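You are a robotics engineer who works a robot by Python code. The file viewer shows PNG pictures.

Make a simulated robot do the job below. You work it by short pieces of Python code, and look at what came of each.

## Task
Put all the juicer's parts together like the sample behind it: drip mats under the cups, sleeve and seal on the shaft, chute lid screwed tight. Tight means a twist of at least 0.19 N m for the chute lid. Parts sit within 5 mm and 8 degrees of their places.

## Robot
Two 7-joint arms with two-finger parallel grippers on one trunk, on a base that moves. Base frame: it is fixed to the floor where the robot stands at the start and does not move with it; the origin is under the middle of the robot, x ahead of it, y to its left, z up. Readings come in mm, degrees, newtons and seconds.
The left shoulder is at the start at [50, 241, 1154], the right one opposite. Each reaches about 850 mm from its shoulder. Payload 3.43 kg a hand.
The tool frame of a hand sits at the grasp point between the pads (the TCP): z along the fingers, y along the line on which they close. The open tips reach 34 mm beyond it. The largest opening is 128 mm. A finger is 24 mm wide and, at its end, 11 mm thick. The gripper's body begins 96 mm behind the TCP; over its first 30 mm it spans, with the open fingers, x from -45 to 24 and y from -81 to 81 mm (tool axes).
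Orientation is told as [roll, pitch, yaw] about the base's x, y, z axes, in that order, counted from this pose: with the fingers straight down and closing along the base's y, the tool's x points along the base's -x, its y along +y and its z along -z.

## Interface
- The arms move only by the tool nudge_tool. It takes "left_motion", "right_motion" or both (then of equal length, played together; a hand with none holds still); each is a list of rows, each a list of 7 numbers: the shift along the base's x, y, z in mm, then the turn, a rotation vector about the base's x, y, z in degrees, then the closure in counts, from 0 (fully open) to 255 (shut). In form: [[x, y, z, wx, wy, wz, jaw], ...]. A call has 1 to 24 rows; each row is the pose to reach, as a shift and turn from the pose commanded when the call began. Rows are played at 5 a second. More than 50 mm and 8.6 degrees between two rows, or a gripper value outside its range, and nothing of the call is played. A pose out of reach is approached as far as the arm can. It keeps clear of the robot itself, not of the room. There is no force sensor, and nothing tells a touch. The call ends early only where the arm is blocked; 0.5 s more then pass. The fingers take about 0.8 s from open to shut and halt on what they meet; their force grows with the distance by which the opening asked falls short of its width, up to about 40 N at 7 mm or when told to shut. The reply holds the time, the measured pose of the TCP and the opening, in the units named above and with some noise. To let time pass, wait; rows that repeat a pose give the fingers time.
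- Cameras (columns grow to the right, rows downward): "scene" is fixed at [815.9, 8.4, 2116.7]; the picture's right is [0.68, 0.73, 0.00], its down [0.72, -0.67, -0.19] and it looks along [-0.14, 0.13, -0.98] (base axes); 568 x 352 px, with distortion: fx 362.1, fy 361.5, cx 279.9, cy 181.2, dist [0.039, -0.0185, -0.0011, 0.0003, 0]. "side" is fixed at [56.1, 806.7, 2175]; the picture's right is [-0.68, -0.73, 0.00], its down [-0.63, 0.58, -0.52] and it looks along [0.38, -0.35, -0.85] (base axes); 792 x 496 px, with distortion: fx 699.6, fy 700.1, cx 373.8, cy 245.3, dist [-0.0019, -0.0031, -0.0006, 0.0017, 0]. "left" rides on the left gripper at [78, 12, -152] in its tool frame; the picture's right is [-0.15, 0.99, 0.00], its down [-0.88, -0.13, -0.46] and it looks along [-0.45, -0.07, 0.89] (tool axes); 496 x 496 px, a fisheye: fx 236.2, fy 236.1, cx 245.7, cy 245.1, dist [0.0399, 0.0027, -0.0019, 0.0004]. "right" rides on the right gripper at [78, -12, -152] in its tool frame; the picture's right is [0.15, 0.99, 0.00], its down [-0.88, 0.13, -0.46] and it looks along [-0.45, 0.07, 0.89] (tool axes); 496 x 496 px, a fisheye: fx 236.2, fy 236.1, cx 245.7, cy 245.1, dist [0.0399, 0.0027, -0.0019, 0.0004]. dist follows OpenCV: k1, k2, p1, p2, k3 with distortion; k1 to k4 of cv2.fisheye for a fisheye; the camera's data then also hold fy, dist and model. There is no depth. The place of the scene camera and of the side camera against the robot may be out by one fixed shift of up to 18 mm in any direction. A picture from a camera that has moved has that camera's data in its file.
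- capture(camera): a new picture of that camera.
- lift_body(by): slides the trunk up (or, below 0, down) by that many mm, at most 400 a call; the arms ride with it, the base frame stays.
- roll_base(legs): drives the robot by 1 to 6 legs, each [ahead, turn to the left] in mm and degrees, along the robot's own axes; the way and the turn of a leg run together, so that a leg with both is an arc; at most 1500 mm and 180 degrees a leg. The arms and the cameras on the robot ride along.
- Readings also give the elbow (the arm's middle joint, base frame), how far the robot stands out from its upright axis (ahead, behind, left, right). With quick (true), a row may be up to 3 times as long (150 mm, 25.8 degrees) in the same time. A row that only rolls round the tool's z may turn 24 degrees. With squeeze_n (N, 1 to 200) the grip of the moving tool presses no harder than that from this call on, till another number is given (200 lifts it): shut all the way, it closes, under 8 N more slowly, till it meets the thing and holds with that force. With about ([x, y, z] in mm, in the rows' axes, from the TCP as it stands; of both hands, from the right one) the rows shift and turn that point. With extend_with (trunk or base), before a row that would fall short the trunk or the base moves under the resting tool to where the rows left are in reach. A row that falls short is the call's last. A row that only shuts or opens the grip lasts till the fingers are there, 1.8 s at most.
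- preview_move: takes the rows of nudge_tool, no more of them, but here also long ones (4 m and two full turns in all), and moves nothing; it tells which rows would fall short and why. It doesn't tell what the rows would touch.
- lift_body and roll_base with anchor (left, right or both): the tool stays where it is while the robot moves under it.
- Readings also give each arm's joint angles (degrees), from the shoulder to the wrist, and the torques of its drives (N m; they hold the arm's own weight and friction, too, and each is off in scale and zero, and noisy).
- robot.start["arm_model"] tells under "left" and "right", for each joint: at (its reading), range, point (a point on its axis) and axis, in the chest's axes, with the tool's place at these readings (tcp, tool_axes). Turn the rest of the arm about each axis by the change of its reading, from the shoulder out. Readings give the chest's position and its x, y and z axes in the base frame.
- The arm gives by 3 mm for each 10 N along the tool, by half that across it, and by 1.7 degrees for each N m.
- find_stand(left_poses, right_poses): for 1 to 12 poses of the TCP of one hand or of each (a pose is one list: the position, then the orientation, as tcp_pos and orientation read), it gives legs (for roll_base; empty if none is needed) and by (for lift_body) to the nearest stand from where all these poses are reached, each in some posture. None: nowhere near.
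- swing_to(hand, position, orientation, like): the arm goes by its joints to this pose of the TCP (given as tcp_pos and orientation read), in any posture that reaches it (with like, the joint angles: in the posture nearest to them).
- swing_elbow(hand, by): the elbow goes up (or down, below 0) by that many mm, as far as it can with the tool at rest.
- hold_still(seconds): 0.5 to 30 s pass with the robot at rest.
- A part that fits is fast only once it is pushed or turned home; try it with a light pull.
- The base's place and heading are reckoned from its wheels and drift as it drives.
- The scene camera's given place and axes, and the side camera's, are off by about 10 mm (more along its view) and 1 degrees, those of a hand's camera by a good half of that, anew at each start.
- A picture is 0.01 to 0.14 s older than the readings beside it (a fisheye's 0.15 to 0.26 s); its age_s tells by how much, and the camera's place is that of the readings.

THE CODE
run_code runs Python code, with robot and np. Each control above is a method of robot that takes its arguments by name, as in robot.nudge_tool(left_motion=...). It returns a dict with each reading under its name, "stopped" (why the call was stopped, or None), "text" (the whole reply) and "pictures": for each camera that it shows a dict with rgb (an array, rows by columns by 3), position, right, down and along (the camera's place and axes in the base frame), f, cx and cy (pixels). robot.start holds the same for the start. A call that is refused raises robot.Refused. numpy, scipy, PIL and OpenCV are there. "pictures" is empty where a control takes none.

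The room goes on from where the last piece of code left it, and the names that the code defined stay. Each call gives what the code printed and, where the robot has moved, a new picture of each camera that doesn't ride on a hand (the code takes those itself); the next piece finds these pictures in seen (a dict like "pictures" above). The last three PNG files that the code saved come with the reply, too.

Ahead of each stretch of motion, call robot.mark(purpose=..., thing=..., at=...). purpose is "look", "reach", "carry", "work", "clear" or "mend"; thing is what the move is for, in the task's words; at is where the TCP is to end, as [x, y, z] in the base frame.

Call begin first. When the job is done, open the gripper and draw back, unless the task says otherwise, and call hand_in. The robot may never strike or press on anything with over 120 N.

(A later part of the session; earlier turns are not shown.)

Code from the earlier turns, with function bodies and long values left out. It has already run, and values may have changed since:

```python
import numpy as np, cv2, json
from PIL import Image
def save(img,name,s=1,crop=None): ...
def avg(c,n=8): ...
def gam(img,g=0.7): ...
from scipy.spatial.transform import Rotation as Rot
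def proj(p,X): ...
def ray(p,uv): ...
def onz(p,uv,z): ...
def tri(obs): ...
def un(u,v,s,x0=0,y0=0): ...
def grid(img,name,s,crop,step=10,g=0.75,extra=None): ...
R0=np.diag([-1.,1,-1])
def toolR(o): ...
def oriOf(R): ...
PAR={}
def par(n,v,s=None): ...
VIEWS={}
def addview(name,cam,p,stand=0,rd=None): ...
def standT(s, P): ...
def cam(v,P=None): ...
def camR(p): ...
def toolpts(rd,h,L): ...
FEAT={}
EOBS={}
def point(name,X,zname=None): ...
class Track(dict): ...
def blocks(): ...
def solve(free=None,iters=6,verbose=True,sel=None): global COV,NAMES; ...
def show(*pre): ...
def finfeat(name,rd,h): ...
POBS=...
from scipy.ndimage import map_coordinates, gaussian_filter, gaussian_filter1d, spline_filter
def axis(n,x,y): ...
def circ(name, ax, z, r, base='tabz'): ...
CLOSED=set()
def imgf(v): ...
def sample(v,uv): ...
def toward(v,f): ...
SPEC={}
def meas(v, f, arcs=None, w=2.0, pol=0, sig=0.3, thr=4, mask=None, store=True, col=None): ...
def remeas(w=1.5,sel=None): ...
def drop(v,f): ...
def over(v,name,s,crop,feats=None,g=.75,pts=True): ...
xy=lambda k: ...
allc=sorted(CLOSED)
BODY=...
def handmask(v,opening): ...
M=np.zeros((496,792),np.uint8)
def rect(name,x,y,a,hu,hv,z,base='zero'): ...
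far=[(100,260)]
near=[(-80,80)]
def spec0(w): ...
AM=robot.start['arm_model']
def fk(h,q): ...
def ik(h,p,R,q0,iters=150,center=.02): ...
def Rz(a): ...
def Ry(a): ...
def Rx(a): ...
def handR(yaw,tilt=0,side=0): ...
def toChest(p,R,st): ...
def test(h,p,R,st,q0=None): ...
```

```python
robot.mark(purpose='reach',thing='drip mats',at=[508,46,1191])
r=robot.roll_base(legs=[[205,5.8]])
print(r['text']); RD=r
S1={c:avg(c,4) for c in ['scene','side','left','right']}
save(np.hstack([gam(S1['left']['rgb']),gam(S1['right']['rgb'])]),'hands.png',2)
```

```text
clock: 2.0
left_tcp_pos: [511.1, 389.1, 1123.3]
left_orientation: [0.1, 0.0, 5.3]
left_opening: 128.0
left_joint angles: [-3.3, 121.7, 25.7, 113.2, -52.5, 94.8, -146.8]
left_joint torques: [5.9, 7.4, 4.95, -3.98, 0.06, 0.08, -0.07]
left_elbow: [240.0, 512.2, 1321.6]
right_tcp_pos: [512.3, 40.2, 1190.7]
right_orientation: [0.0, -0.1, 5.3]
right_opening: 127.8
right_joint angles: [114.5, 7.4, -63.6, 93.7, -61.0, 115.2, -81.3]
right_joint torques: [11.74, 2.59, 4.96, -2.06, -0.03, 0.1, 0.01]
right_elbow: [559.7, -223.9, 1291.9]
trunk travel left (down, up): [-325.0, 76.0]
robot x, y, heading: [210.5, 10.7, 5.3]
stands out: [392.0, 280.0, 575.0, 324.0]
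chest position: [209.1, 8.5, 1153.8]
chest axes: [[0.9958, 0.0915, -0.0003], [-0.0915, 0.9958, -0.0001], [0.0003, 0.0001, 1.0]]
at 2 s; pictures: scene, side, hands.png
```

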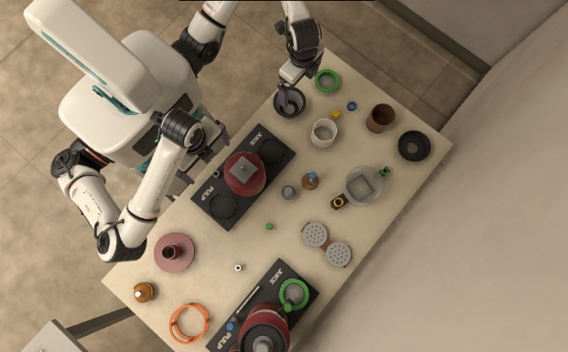

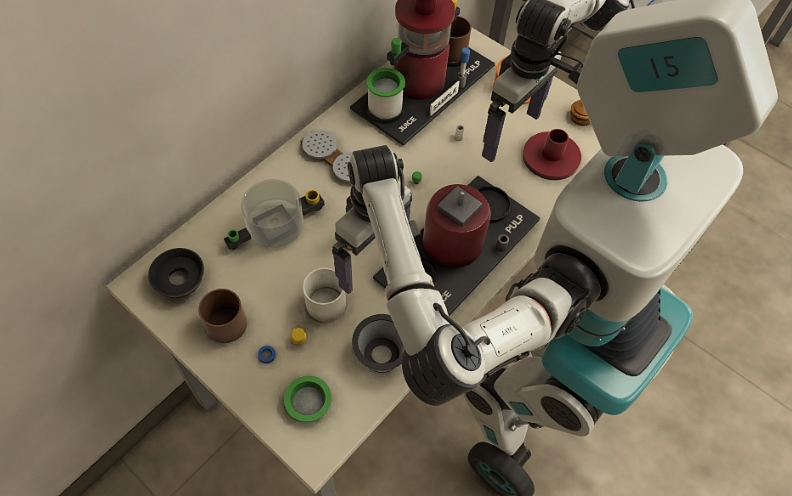

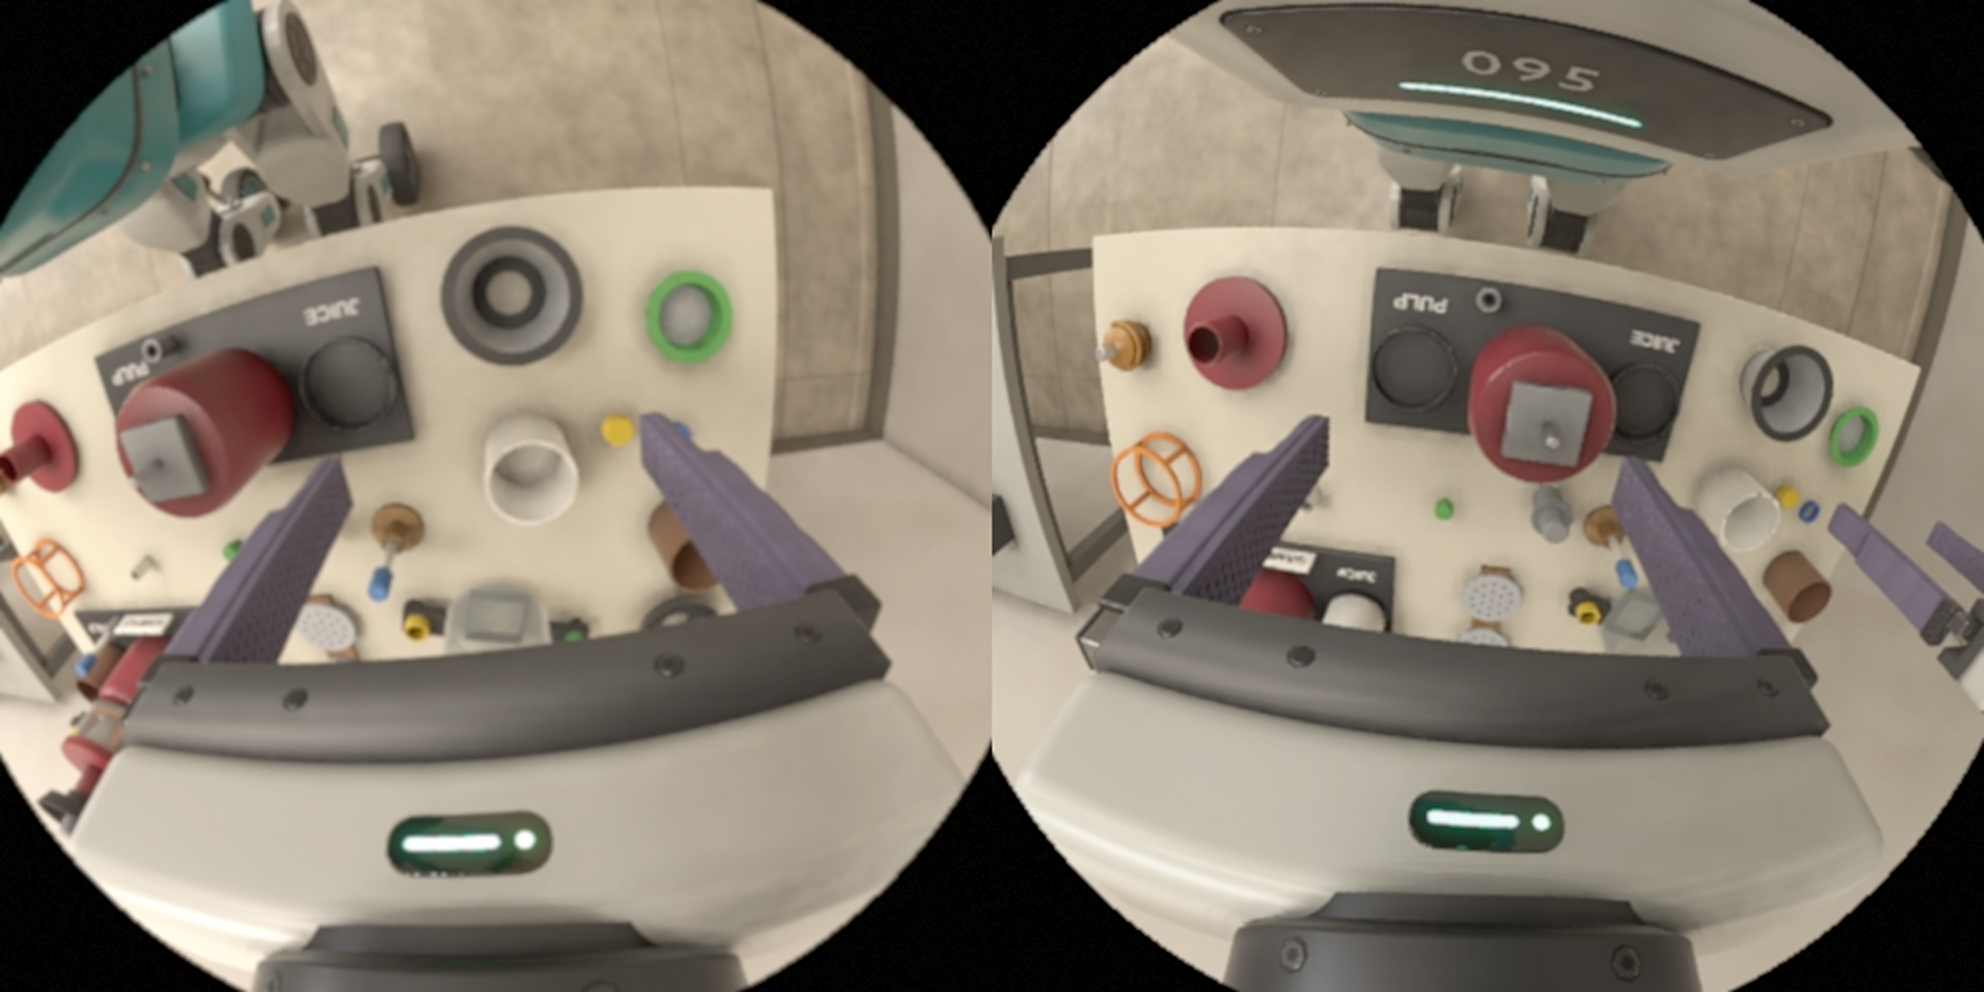

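```python
par('st0_x',0,6);par('st0_y',0,6);par('st0_a',0,.7)
def viewnoise(v,s=.35,w=.07):
    for a in 'xyz': par(f'{v}_d{a}',0,s); par(f'{v}_w{a}',0,w)
for c in S1: addview(c+'1',c,S1[c],1,RD)
for v in['left0','right0','left1','right1']: viewnoise(v)
handmask('left1',128);handmask('right1',128)
M=np.zeros((496,496),np.uint8); cv2.fillPoly(M,[np.array([(415,248),(430,245),(496,290),(496,330),(412,268)])],1); VIEWS['right1']['mask']|=M>0
# solids for occlusion: name -> (axis, z0, z1, r) over the table
SOL={'mot':('J',9,150,66),'wcup':('wcup',0,84,43),'bcup':('bcup',0,82,43),'str':('strainer',0,67,56),'chute':('lid',12,78,24),'pusher':('pusher',0,85,24),'brush':('brush',0,130,10),'bowl':('bowl',0,82,66),'holder':('holder',9,52,12)}
def visible(v,X,skip=()):
    o=cam(v)['position']; ok=np.ones(len(X),bool); s=np.linspace(.0,1,200)[None,:,None]**2
    Q=X[:,None]+(o-X)[:,None]*s
    for k,(ax,z0,z1,r) in SOL.items():
        if k in skip: continue
        z=Q[...,2]-PAR['tabz']; ok&=~((np.hypot(Q[...,0]-PAR[ax+'_x'],Q[...,1]-PAR[ax+'_y'])<r+3)&(z>z0)&(z<z1+3)).any(1)
    return ok
_meas=meas
def meas(v,f,arcs=None,w=2.0,pol=0,sig=.3,thr=4,mask=None,col=None,skip=None):
    o=_meas(v,f,arcs,w,pol,sig,thr,mask,True,col); SPEC[v,f]['skip']=skip
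    if skip is not None and len(o['t']):
        ok=visible(v,FEAT[f](PAR,o['t']),skip)
        if VIEWS[v]['cam'] in('left','right'): ok&=np.hypot(*(o['uv']-[245.7,245.1]).T)<235
        if ok.sum()<4: ok[:]=False
        for k in('t','uv','n'): o[k]=o[k][ok]
        o['sig']=sig*np.sqrt(max(ok.sum(),8)/8)
    return o
def linefar(v,f):
    # is this top edge a silhouette (far side) from the camera?
    n=f.rsplit('_',1)[0]; m=FEAT[f](PAR,.5)[0]; out=m[:2]-[PAR[n+'_x'],PAR[n+'_y']]
    return (cam(v)['position'][:2]-m[:2])@out<0
STD={'sieve_o':dict(arcs=far,pol=1,skip=()),'sieve_i':dict(arcs=far,pol=1,skip=()),'str_o':dict(arcs=far,pol=1,skip=('str',)),'str_i':dict(arcs=far,pol=-1,skip=('str',)),
 'wcup_t':dict(arcs=far,col=(0,0,-1),skip=('wcup',)),'bcup_t':dict(arcs=far,pol=1,skip=('bcup',)),'bcup_b':dict(arcs=near,pol=1,skip=('bcup',)),'hop_t':dict(arcs=far,pol=1,skip=()),
 'mat1_t':dict(arcs=far,col=(.5,0,-.5),thr=2,skip=()),'mat2_t':dict(arcs=far,col=(.5,0,-.5),thr=2,skip=()),'seal_o':dict(arcs=far,pol=1,skip=()),
 'lid_t':dict(arcs=far,pol=1,skip=()),'cage_t':dict(arcs=far,col=(0,0,1),skip=()),'cage_b':dict(arcs=near,col=(0,0,1),skip=())}
def auto(v,w=2.,only=None):
    for f,k in STD.items():
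        if only is None or f in only: meas(v,f,w=w,**k)
    for n in('tray','plate','stray'):
        if only is not None and n not in only: continue
        if n=='plate' and 'plate' in GONE: continue
        for s in 'nlfr':
            f=f'{n}_{s}'
            if n=='stray' and s in 'fr': continue
            if linefar(v,f): meas(v,f,[(.08,.92)],w,skip=('mot',) if n=='plate' else ())
GONE=set()
# coarse points for the new stand
for k,a in {'tray_nl':(378,267),'tray_fl':(413,439),'tray_nr':(95,356),'tab_nl':(772,189),'holder':(152,350),'brush':(379,587),'ysp':(416,627)}.items(): POBS.append(('left1','p_'+k,0,un(*a,2),.8))
for k,a in {'tray_nl':(1699,323),'tray_fl':(1663,461),'tray_nr':(1377,268),'tray_fr':(1366,421),'tab_nl':(1919,369),'tab_nr':(1093,238),'holder':(1489,299),'shaft':(1552,441),'lid':(1204,344),'ysp':(1588,614),'stray_nl':(1394,558)}.items(): POBS.append(('right1','p_'+k,0,un(a[0]-992,a[1],2),.8))
solve()
for v in['left1','right1']: auto(v)
solve(); remeas(1.2); solve()
show('st0','left_','right_','tabz','tray','plate','J_','mat')
over('left1','a.png',4,(0,90,420,350));over('right1','b.png',4,(40,110,480,340))
```

```text
{'scene0': 0.2, 'side0': 0.2, 'left0': 0.18, 'right0': 0.24, 'left1': 0.47, 'right1': 0.26} step 0.011
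{'scene0': 0.2, 'side0': 0.27, 'left0': 0.19, 'right0': 0.21, 'left1': 0.2, 'right1': 0.22} step 0.012
{'scene0': 0.19, 'side0': 0.27, 'left0': 0.19, 'right0': 0.21, 'left1': 0.19, 'right1': 0.21} step 0.008
st0_x=1.0(0.7) st0_y=-2.3(0.7) st0_a=-0.2(0.1)
left_tx=1.0(0.6) left_rx=0.0(0.1) left_ty=-4.6(1.0) left_ry=0.4(0.1) left_tz=-2.5(1.6) left_rz=0.0(0.1)
right_tx=4.5(0.6) right_rx=0.0(0.1) right_ty=-3.0(1.0) right_ry=0.2(0.1) right_tz=-4.9(1.6) right_rz=-0.2(0.1)
tabz=801.1(2.0)
trayz=809.3(1.9) tray_x=528.8(0.8) tray_y=109.0(0.6) tray_a=5.8(0.1) tray_hu=92.3(0.2) tray_hv=190.2(0.4)
plate_x=546.5(0.7) plate_y=110.5(0.5) plate_a=5.8(0.3) plate_hu=33.6(0.2) plate_hv=34.1(0.1) plate_h=161.1(0.8)
J_x=545.3(0.8) J_y=110.1(0.6)
mat1_x=861.8(1.3) mat1_y=145.5(1.0) mat2_x=965.6(1.5) mat2_y=156.6(1.2) mat1_t_h=14.0(0.7) mat1_t_r=44.5(0.2)
at 2 s; pictures: a.png, b.png
```

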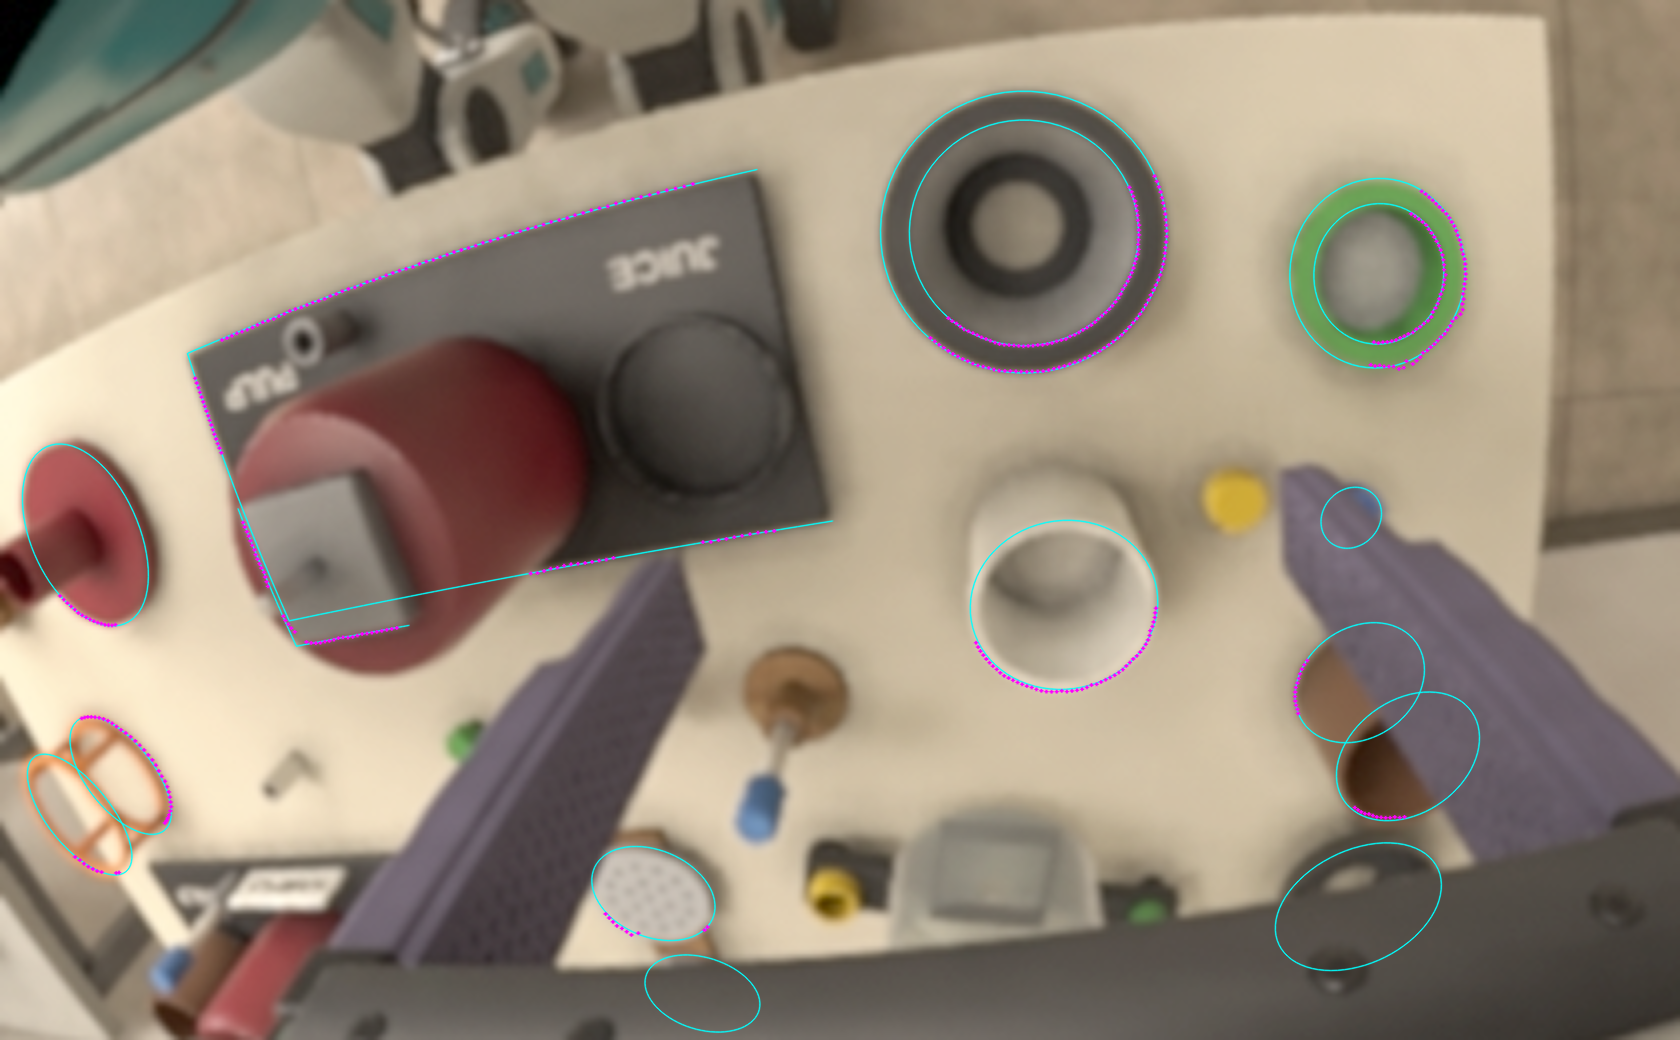

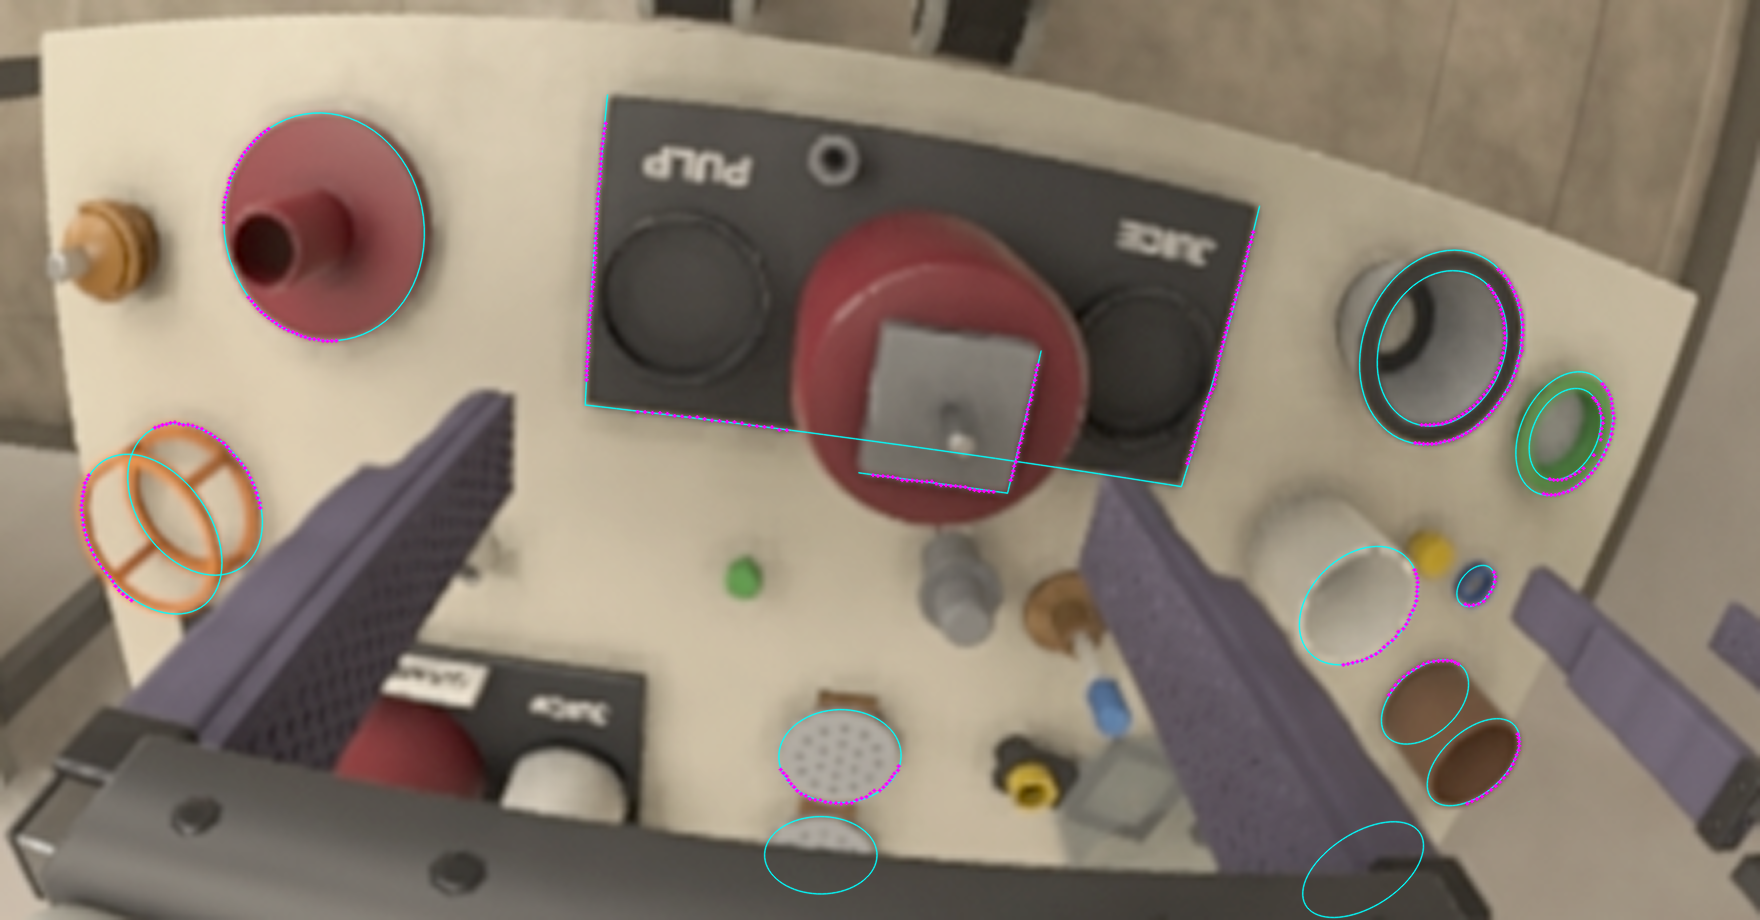

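```python
def around(v,X,half,s,feats=[],g=.6,stretch=False,pts=True):
    u=proj(cam(v),X)[0]; H,W=VIEWS[v]['p']['rgb'].shape[:2]; x0=int(np.clip(u[0]-half,0,W-2*half)); y0=int(np.clip(u[1]-half,0,H-2*half))
    return over(v,None,s,(x0,y0,x0+2*half,y0+2*half),feats,g=g,pts=pts)
def ax3(n,h=0): return np.array([PAR[n+'_x'],PAR[n+'_y'],PAR['tabz']+h])
def tile(ims,n,name):
    H=max(i.shape[0] for i in ims);W=max(i.shape[1] for i in ims)
    ims=[np.pad(i,((0,H-i.shape[0]),(0,W-i.shape[1]),(0,0))) for i in ims]
    while len(ims)%n: ims.append(np.zeros_like(ims[0]))
    Image.fromarray(np.vstack([np.hstack(ims[i:i+n]) for i in range(0,len(ims),n)])).save(name)
tile([around('side0',ax3('ringJ',15),30,9,g=.5),around('side1',ax3('ringP',15),30,9,g=.5),around('side1',(925,-52,830),30,9,g=.5),around('left1',ax3('ringJ',15),30,9,g=.5),around('right1',ax3('ringP',15),30,9,g=.5),around('side0',ax3('mat1',15),30,9,g=.8)],3,'a.png')
```

```text
at 2 s; pictures: a.png
```

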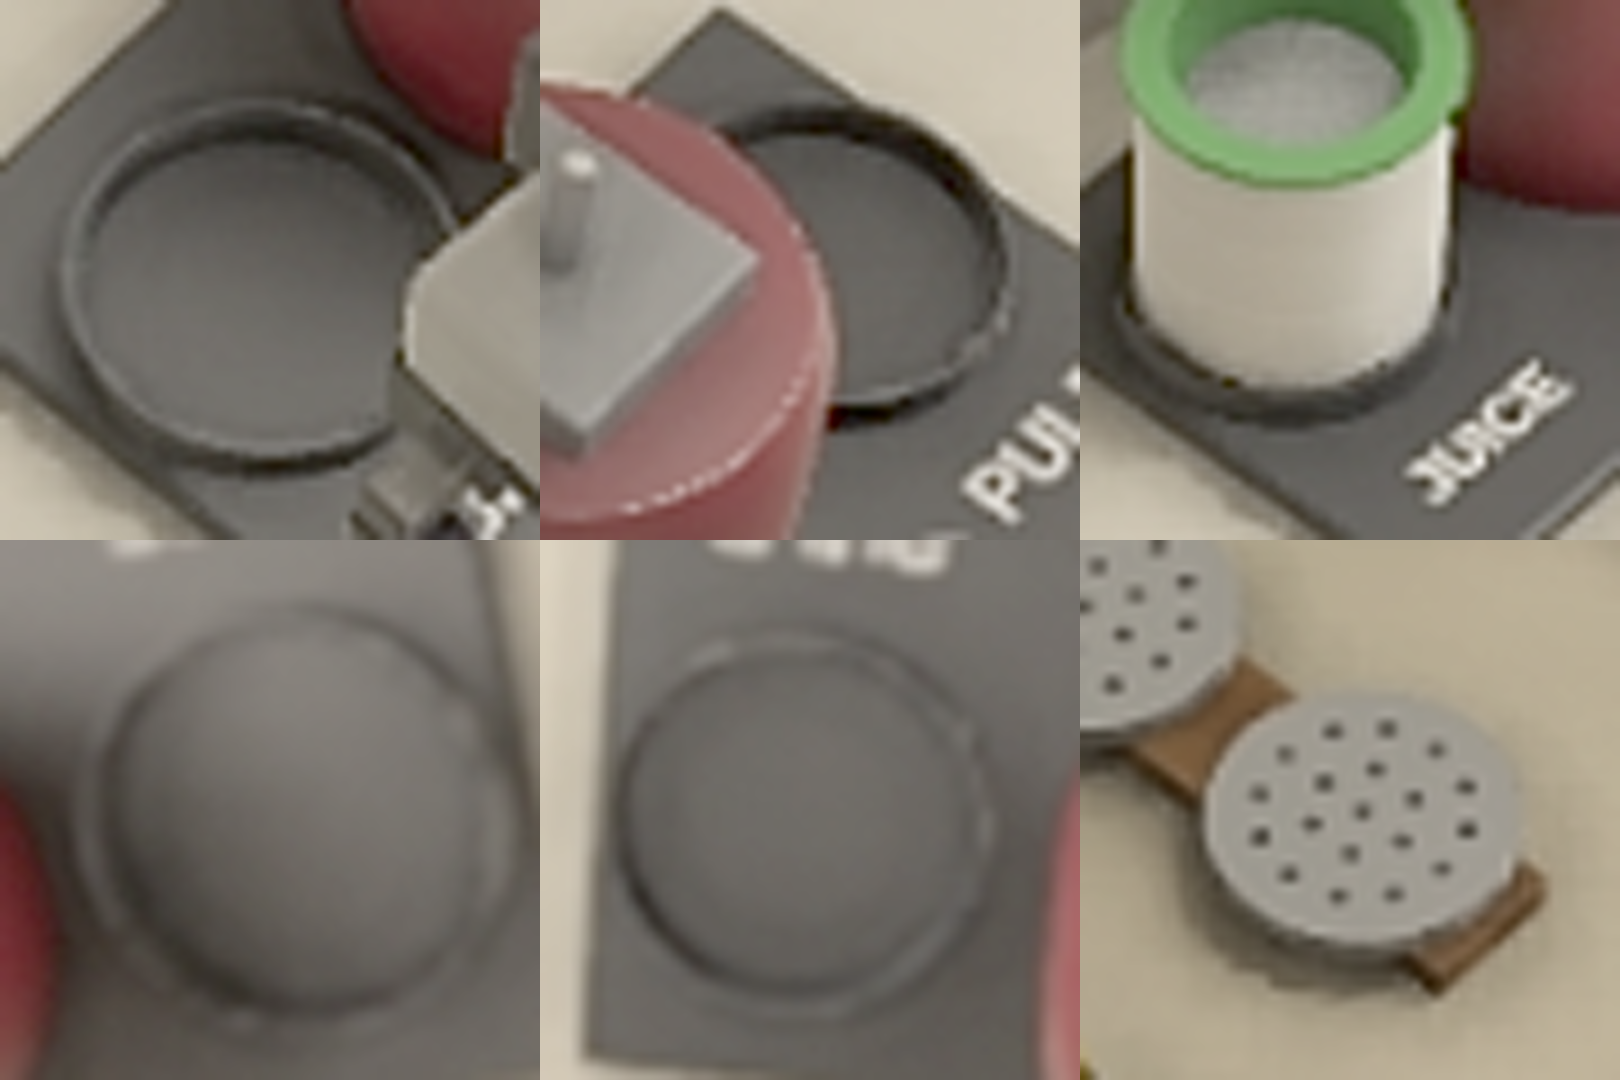

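```python
for k in('ringJ','ringP'):
    for n in(k+'_t',): CLOSED.discard(n)
par('ring_ri',46.5,3);par('ring_ro',51,3);par('ring_h',11,4)
PAR['ringJ_x'],PAR['ringJ_y'],PAR['ringP_x'],PAR['ringP_y']=532.5,241,559.5,-21.5
for k in('ringJ','ringP'):
    circ(k+'_ib',k,'zero','ring_ri','trayz');circ(k+'_it',k,'ring_h','ring_ri','trayz');circ(k+'_ob',k,'zero','ring_ro','trayz');circ(k+'_ot',k,'ring_h','ring_ro','trayz')
RING=lambda k:{k+'_ib':dict(arcs=[(115,245)],pol=-1,thr=1.5,skip=(),sig=.5),k+'_it':dict(arcs=[(115,245)],pol=1,thr=1.5,skip=(),sig=.5),k+'_ob':dict(arcs=[(-60,60)],pol=1,thr=1.5,skip=(),sig=.5),k+'_ot':dict(arcs=[(-60,60)],pol=-1,thr=1.5,skip=(),sig=.5)}
for v,k in[('side0','ringJ'),('side1','ringP'),('left1','ringJ'),('right1','ringP'),('right1','ringJ'),('left0','ringJ'),('right0','ringP')]:
    for f,kw in RING(k).items(): meas(v,f,w=1.5,**kw)
# mat dots
def dotfeat(m):
    par(m+'_a',0,60)
    def fn(P,t):
        t=np.atleast_1d(t).astype(int); rr=np.where(t==0,0,np.where(t<7,P['dot_r1'],P['dot_r2'])); a=np.radians(P[m+'_a']+np.where(t<7,t*60,t*30+P['dot_a2']))
        return np.c_[P[m+'_x']+rr*np.cos(a),P[m+'_y']+rr*np.sin(a),np.full(len(t),P['tabz']+P['mat1_t_h'])]
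    FEAT[m+'_dots']=fn
par('dot_r1',14,5);par('dot_r2',30,5);par('dot_a2',0,20)
def blobs(v,X,rad,z):
    im=VIEWS[v]['p']['rgb'].astype(float).mean(2); c=cam(v); u=proj(c,X)[0]
    sc=np.linalg.norm(proj(c,X+np.array([0,1.,0]))[0]-u); s=max(.7,1.6*sc); H=int(60*sc)+3
    x0,y0=int(u[0])-H,int(u[1])-H; sub=im[max(y0,0):y0+2*H,max(x0,0):x0+2*H]; x0=max(x0,0);y0=max(y0,0)
    up=cv2.resize(sub,None,fx=8,fy=8,interpolation=cv2.INTER_CUBIC); d=gaussian_filter(up,s*8*1.6)-gaussian_filter(up,s*8*.7)
    from scipy.ndimage import maximum_filter
    yy,xx=np.nonzero((d==maximum_filter(d,int(s*24)))&(d>1.2)); uv=np.c_[(xx+.5)/8-.5+x0,(yy+.5)/8-.5+y0]; W=onz(c,uv,z)
    ok=np.hypot(*(W[:,:2]-X[:2]).T)<rad
    M=VIEWS[v].get('mask')
    if M is not None: ok&=~M[uv[:,1].round().astype(int),uv[:,0].round().astype(int)]
    return uv[ok],W[ok]
for m in('mat1','mat2'):
    dotfeat(m); uv,W=blobs('side0',ax3(m,14),37,PAR['tabz']+14); d=W[:,:2]-W[:,:2].mean(0)
    print(m,W.mean(0),sorted(zip(np.hypot(*d.T).round(1).tolist(),(np.degrees(np.arctan2(d[:,1],d[:,0]))%60).round().tolist())))
solve(); remeas(1.0); solve(); show('ring','J_','tabz','trayz')
fs=lambda k:list(RING(k))
tile([around('side0',ax3('ringJ',15),30,9,fs('ringJ'),g=.5),around('side1',ax3('ringP',15),30,9,fs('ringP'),g=.5),around('right1',ax3('ringJ',15),30,9,fs('ringJ'),g=.5),around('left1',ax3('ringJ',15),30,9,fs('ringJ'),g=.5),around('right1',ax3('ringP',15),30,9,fs('ringP'),g=.5),around('left0',ax3('ringJ',15),30,9,fs('ringJ'),g=.5)],3,'a.png')
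```

```text
mat1 [863.0461049  143.95646928 815.06077525] [(0.3, 39.0), (14.2, 6.0), (14.4, 5.0), (14.4, 6.0), (14.5, 6.0), (14.7, 7.0), (14.8, 5.0), (28.6, 35.0), (28.6, 36.0), (28.7, 6.0), (28.7, 35.0), (28.8, 7.0), (28.8, 35.0), (28.8, 36.0), (29.0, 5.0), (29.0, 6.0), (29.0, 6.0), (29.1, 35.0), (29.2, 6.0)]
mat2 [967.92053264 154.60225244 815.06077525] [(0.1, 54.0), (14.3, 5.0), (14.3, 6.0), (14.4, 4.0), (14.4, 4.0), (14.7, 6.0), (14.8, 6.0), (28.6, 36.0), (28.7, 6.0), (28.7, 6.0), (28.7, 36.0), (28.8, 36.0), (29.0, 6.0), (29.0, 35.0), (29.0, 36.0), (29.0, 36.0), (29.1, 6.0), (29.1, 6.0), (29.2, 6.0)]
{'scene0': 0.19, 'side0': 0.26, 'left0': 0.22, 'right0': 0.26, 'left1': 0.21, 'right1': 0.24, 'side1': 0.98} step 0.007
{'scene0': 0.19, 'side0': 0.24, 'left0': 0.21, 'right0': 0.23, 'left1': 0.2, 'right1': 0.24, 'side1': 0.28} step 0.007
ringJ_x=533.8(0.8) ringJ_y=244.6(0.5) ringP_x=560.5(0.9) ringP_y=-24.9(0.8) ringJ_t_h=20.0 ringJ_t_r=51.0 ring_ri=44.3(0.3) ring_ro=49.9(0.3) ring_h=15.1(0.4)
J_x=545.5(0.8) J_y=110.3(0.6)
tabz=801.5(2.0)
trayz=809.9(1.9)
at 2 s; pictures: a.png
```

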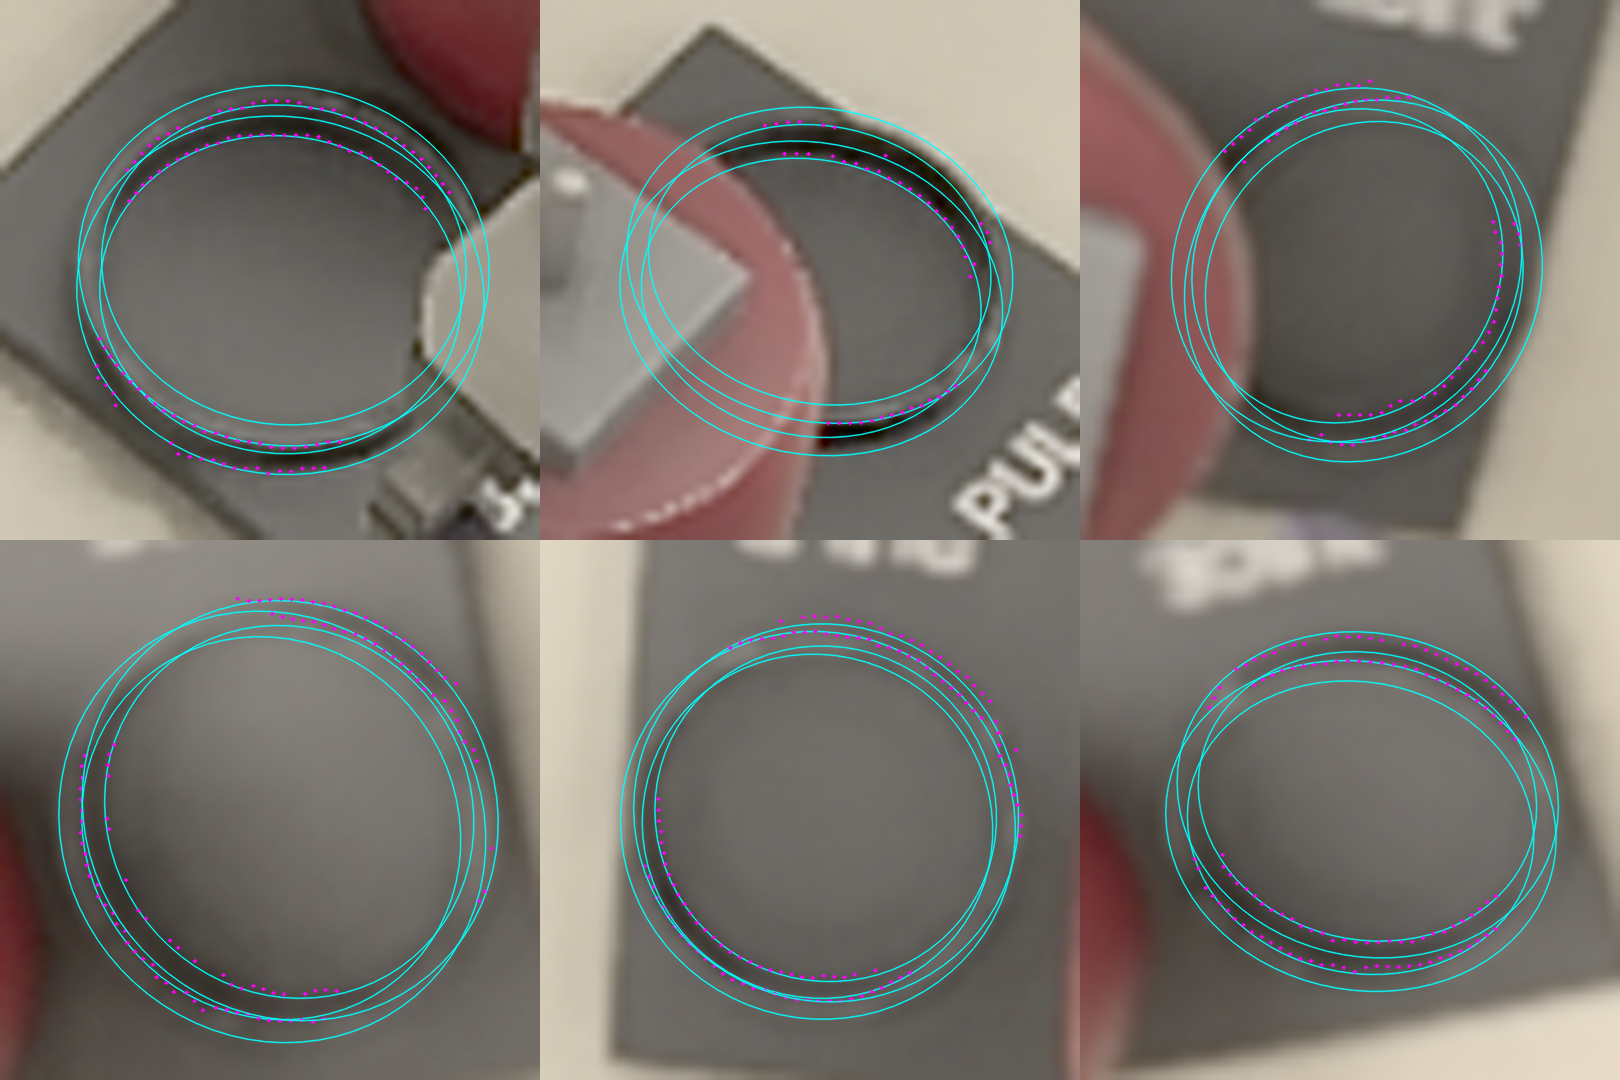

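```python
from scipy.interpolate import PchipInterpolator
def dots(v,m):
    uv,W=blobs(v,ax3(m,PAR['mat1_t_h']),37,PAR['tabz']+PAR['mat1_t_h']); M=FEAT[m+'_dots'](PAR,np.arange(19)); ts=[];us=[]
    if len(uv)<5: return 0
    sh=np.zeros(2)
    for it in range(3):
        D=np.linalg.norm(W[:,None,:2]-sh-M[None,:,:2],axis=2); j=D.argmin(1); ok=D.min(1)<5; sh=(W[ok,:2]-M[j[ok],:2]).mean(0)
    ok=np.linalg.norm(W[:,:2]-sh-M[j,:2],axis=1)<2
    POBS[:]=[o for o in POBS if not(o[0]==v and o[1]==m+'_dots')]
    POBS.append((v,m+'_dots',j[ok],uv[ok],.15*np.sqrt(ok.sum()/3))); return ok.sum()
PAR['mat1_a']=PAR['mat2_a']=5.7;PAR['dot_r1']=14.5;PAR['dot_r2']=28.9
print([dots(v,m) for v in('side0','scene0') for m in('mat1','mat2')],dots('right1','mat1'))
for k in list(EOBS):
    if k[1] in('mat1_t','mat2_t'): drop(*k)
STD.pop('mat1_t');STD.pop('mat2_t')
solve(); show('mat','dot','tabz')
CMD={h:[np.array(RD[h+'_tcp_pos'],float),handR(5.3),0.] for h in('left','right')}
def jaw(op): return float(np.clip(255*(1-op/128),0,255))
def rv(R): return np.degrees(Rot.from_matrix(R).as_rotvec())
def plan(h,wps,vmax=42,wmax=7.5,n=None,ease=(1,1),nmin=2):
    # wps: list of (pos,R or None,jaw or None); smooth path through them
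    p0,Rc,j0=CMD[h]; Pp=[p0];Rs=[Rc];Js=[j0]
    for w in wps:
        Pp.append(np.array(w[0],float)); Rs.append(Rs[-1] if len(w)<2 or w[1] is None else w[1]); Js.append(Js[-1] if len(w)<3 or w[2] is None else w[2])
    d=[max(np.linalg.norm(Pp[i+1]-Pp[i])/vmax,np.linalg.norm(rv(Rs[i+1]@Rs[i].T))/wmax,.05) for i in range(len(wps))]
    s=np.r_[0,np.cumsum(d)]; Q=np.array([Rot.from_matrix(R).as_quat() for R in Rs])
    for i in range(1,len(Q)):
        if Q[i]@Q[i-1]<0: Q[i]*=-1
    f=PchipInterpolator(s,np.c_[np.array(Pp),Q,Js]); ss=np.linspace(0,s[-1],400); Y=f(ss); RR=Rot.from_quat(Y[:,3:7])
    dl=np.maximum(np.linalg.norm(np.diff(Y[:,:3],axis=0),axis=1)/vmax,np.degrees((RR[1:]*RR[:-1].inv()).magnitude())/wmax)+1e-6; Lc=np.r_[0,np.cumsum(dl)]
    def wts(N):
        w=np.ones(N)
        if N>=4:
            if ease[0]: w[0]=.45; 
            if ease[1]: w[-1]=.35; w[-2]=.75
        return w
    N=max(nmin,1)
    while wts(N).sum()<Lc[-1]: N+=1
    if n is not None: N=max(N,n)
    w=wts(N); Y=f(np.interp(np.cumsum(w)/w.sum()*Lc[-1],Lc,ss))
    return [(y[:3],Rot.from_quat(y[3:7]).as_matrix(),float(np.clip(y[7],0,255))) for y in Y]
def rows(h,path):
    p0,Rc,j0=CMD[h]; return [[*map(float,np.round(p-p0,2)),*map(float,np.round(rv(R@Rc.T),3)),float(round(j,1))] for p,R,j in path]
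def prev(**paths):
    r=robot.preview_move(**{h+'_motion':rows(h,p) for h,p in paths.items()}); print(r['text']); return r
LOG=[]
def go(squeeze=None,quiet=False,**paths):
    global RD
    N=max(len(p) for p in paths.values()); paths={h:list(p)+[p[-1]]*(N-len(p)) for h,p in paths.items()}
    for i in range(0,N,24):
        kw={h+'_motion':rows(h,p[i:i+24]) for h,p in paths.items()}
        if squeeze is not None: kw['squeeze_n']=squeeze
        r=robot.nudge_tool(**kw); RD=r; LOG.append(r['text'])
        for h,p in paths.items(): CMD[h]=list(p[i:i+24][-1])
        if r['stopped']:
            print('STOPPED',r['text']); return r
    if not quiet:
        for h in paths: rep(h)
    return r
def rep(h):
    p=np.array(RD[h+'_tcp_pos']); R=toolR(RD[h+'_orientation'])
    print(h,'t',RD['clock'],'pos',p,'err',(p-CMD[h][0]).round(1),rv(R@CMD[h][1].T).round(1),'open',RD[h+'_opening'],'q',RD[h+'_joint angles'],'elbow',RD[h+'_elbow'],'tq',RD[h+'_joint torques'],'chest',RD['chest position'])
def stand(): 
    c=RD['chest position']; a=RD['chest axes'][0]; return (c[0],c[1],np.degrees(np.arctan2(a[1],a[0])),c[2])
def sim(h,path,q=None,every=3):
    st=stand(); q=RD[h+'_joint angles'] if q is None else q
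    for i,(p,R,j) in enumerate(path):
        q,e,pt=ik(h,*toChest(p,R,st),q,iters=40,center=.01)
        if i%every==0 or i==len(path)-1 or e>1: print(i,p.round(),np.round(q).astype(int),round(e,1),'elbow',(Rz(st[2])@pt[3]+[st[0],st[1],st[3]]).round())
    return q
def tcpFor(X,R,L): return np.array(X,float)-R@np.array(L,float)
Rm1=handR(27,27); Rm2=handR(-8,37)
g1=tcpFor(ax3('mat1',11),Rm1,[0,0,31]); g2=tcpFor(ax3('mat2',11),Rm2,[0,0,31])
pr=plan('right',[((680,90,1060),handR(18,16),jaw(116)),(g1+[-35,-18,70],Rm1,jaw(110))]); print(len(pr)); prev(right=pr+[(g1,Rm1,30)]); sim('right',pr+[(g1,Rm1,30)])
pl=plan('left',[((740,260,1040),handR(-3,22),jaw(116)),(g2+[-50,7,70],Rm2,jaw(110))]); print(len(pl)); prev(left=pl+[(g2,Rm2,30)]); sim('left',pl+[(g2,Rm2,30)])
```

```text
[np.int64(19), np.int64(19), np.int64(19), np.int64(19)] 19
{'scene0': 0.18, 'side0': 0.21, 'left0': 0.21, 'right0': 0.23, 'left1': 0.2, 'right1': 0.24, 'side1': 0.29} step 0.005
mat1_x=861.9(1.2) mat1_y=145.0(1.0) mat2_x=966.5(1.4) mat2_y=155.7(1.2) mat1_t_h=16.3(0.6) mat1_t_r=44.4 mat1_a=5.5(0.9) mat2_a=5.6(0.9)
dot_r1=14.5(0.2) dot_r2=28.8(0.2) dot_a2=0.2(0.9)
tabz=801.6(2.0)
12
every row is in reach
0 [ 527.   45. 1181.] [128  12 -82  93 -52 101 -93] 0.0 elbow [ 523. -248. 1347.]
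3 [ 621.   74. 1112.] [ 126    9  -96   91  -65   86 -109] 0.0 elbow [ 535. -234. 1333.]
6 [ 708.   97. 1033.] [ 113    7 -100   85  -83   77 -117] 0.0 elbow [ 569. -220. 1271.]
9 [787. 115. 945.] [  98    5 -101   73  -99   66 -127] 0.0 elbow [ 588. -205. 1195.]
12 [849. 139. 840.] [  84   -7 -103   45 -102   54 -143] 0.0 elbow [ 578. -145. 1116.]
14
left hand would fall short: row 10, 11, 12, 13, 14, 15 (row 10: joint 1, 2 at its end (1 is at the shoulder); short by 19.0 mm and 1.0 degrees; another posture of the arm reaches the last pose; with extend_with the robot looks for a place from which the rows are in reach)
0 [ 527.  380. 1121.] [  -9  121   31  113  -54   94 -145] 0.0 elbow [ 255.  516. 1318.]
3 [ 629.  324. 1091.] [ -34  128   51  108  -65   81 -140] 0.0 elbow [ 339.  500. 1313.]
6 [ 726.  268. 1047.] [ -50  139   56  100  -76   66 -136] 0.0 elbow [ 412.  461. 1304.]
9 [817. 215. 987.] [ -65  146   62   88  -91   55 -131] 44.5 elbow [ 467.  434. 1258.]
10 [844. 198. 963.] [ -65  146   59   84  -93   49 -129] 109.5 elbow [ 467.  434. 1257.]
11 [870. 182. 937.] [ -65  146   56   81  -96   42 -126] 176.0 elbow [ 467.  435. 1256.]
12 [889. 171. 917.] [ -65  146   54   79 -100   38 -123] 226.8 elbow [ 467.  435. 1255.]
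13 [898. 165. 907.] [ -65  146   52   78 -101   36 -121] 250.7 elbow [ 467.  435. 1255.]
14 [948. 158. 837.] [ -65  146   46   70 -103   26 -116] 392.4 elbow [ 467.  436. 1253.]
at 2 s; pictures: scene, side
```

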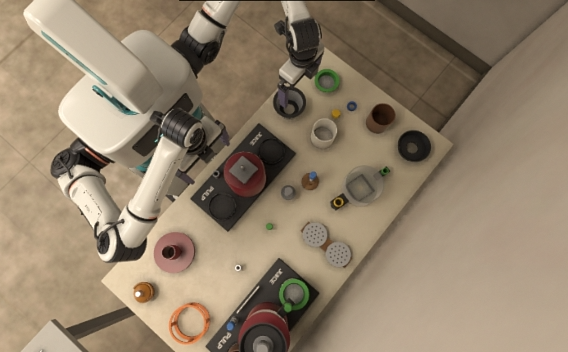

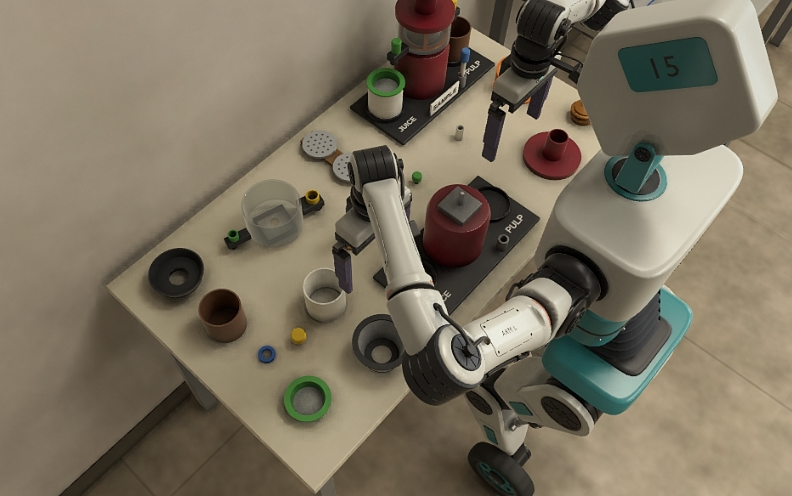

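```python
robot.mark(purpose='reach',thing='drip mat',at=g1.round(1).tolist())
go(right=pr)
NV=[1]
def look(h,n=3,mask=True):
    NV[0]+=1; v=f'{h}{NV[0]}'; addview(v,h,avg(h,n),1,RD)
    if h in('left','right'):
        viewnoise(v); handmask(v,RD[h+'_opening'])
    return v
v=look('right'); print(v,VIEWS[v]['p']['position'],toolpts(RD,'right',[78,-12,-152]))
over(v,'a.png',3,(0,0,496,380),['mat1_t','mat2_t','lid_t','cage_t','stray_n','stray_l','tray_f','ringP_it','wcup_t','bowl_t'])
```

```text
right t 4.8 pos [814.2 122.4 909. ] err [-0.2  1.8 -1.2] [-0.  -0.1 -0.1] open 109.9 q [92.4, 3.1, -100.6, 67.0, -103.7, 62.0, -132.0] elbow [588.3, -195.2, 1161.8] tq [16.74, 0.92, 5.61, -0.84, -0.56, -0.39, 0.05] chest [209.3, 8.6, 1153.5]
right2 [ 696.8   49.8 1010.5] [[ 695.82679906   49.18737673 1008.79828201]]
at 5 s; pictures: scene, side, a.png
```

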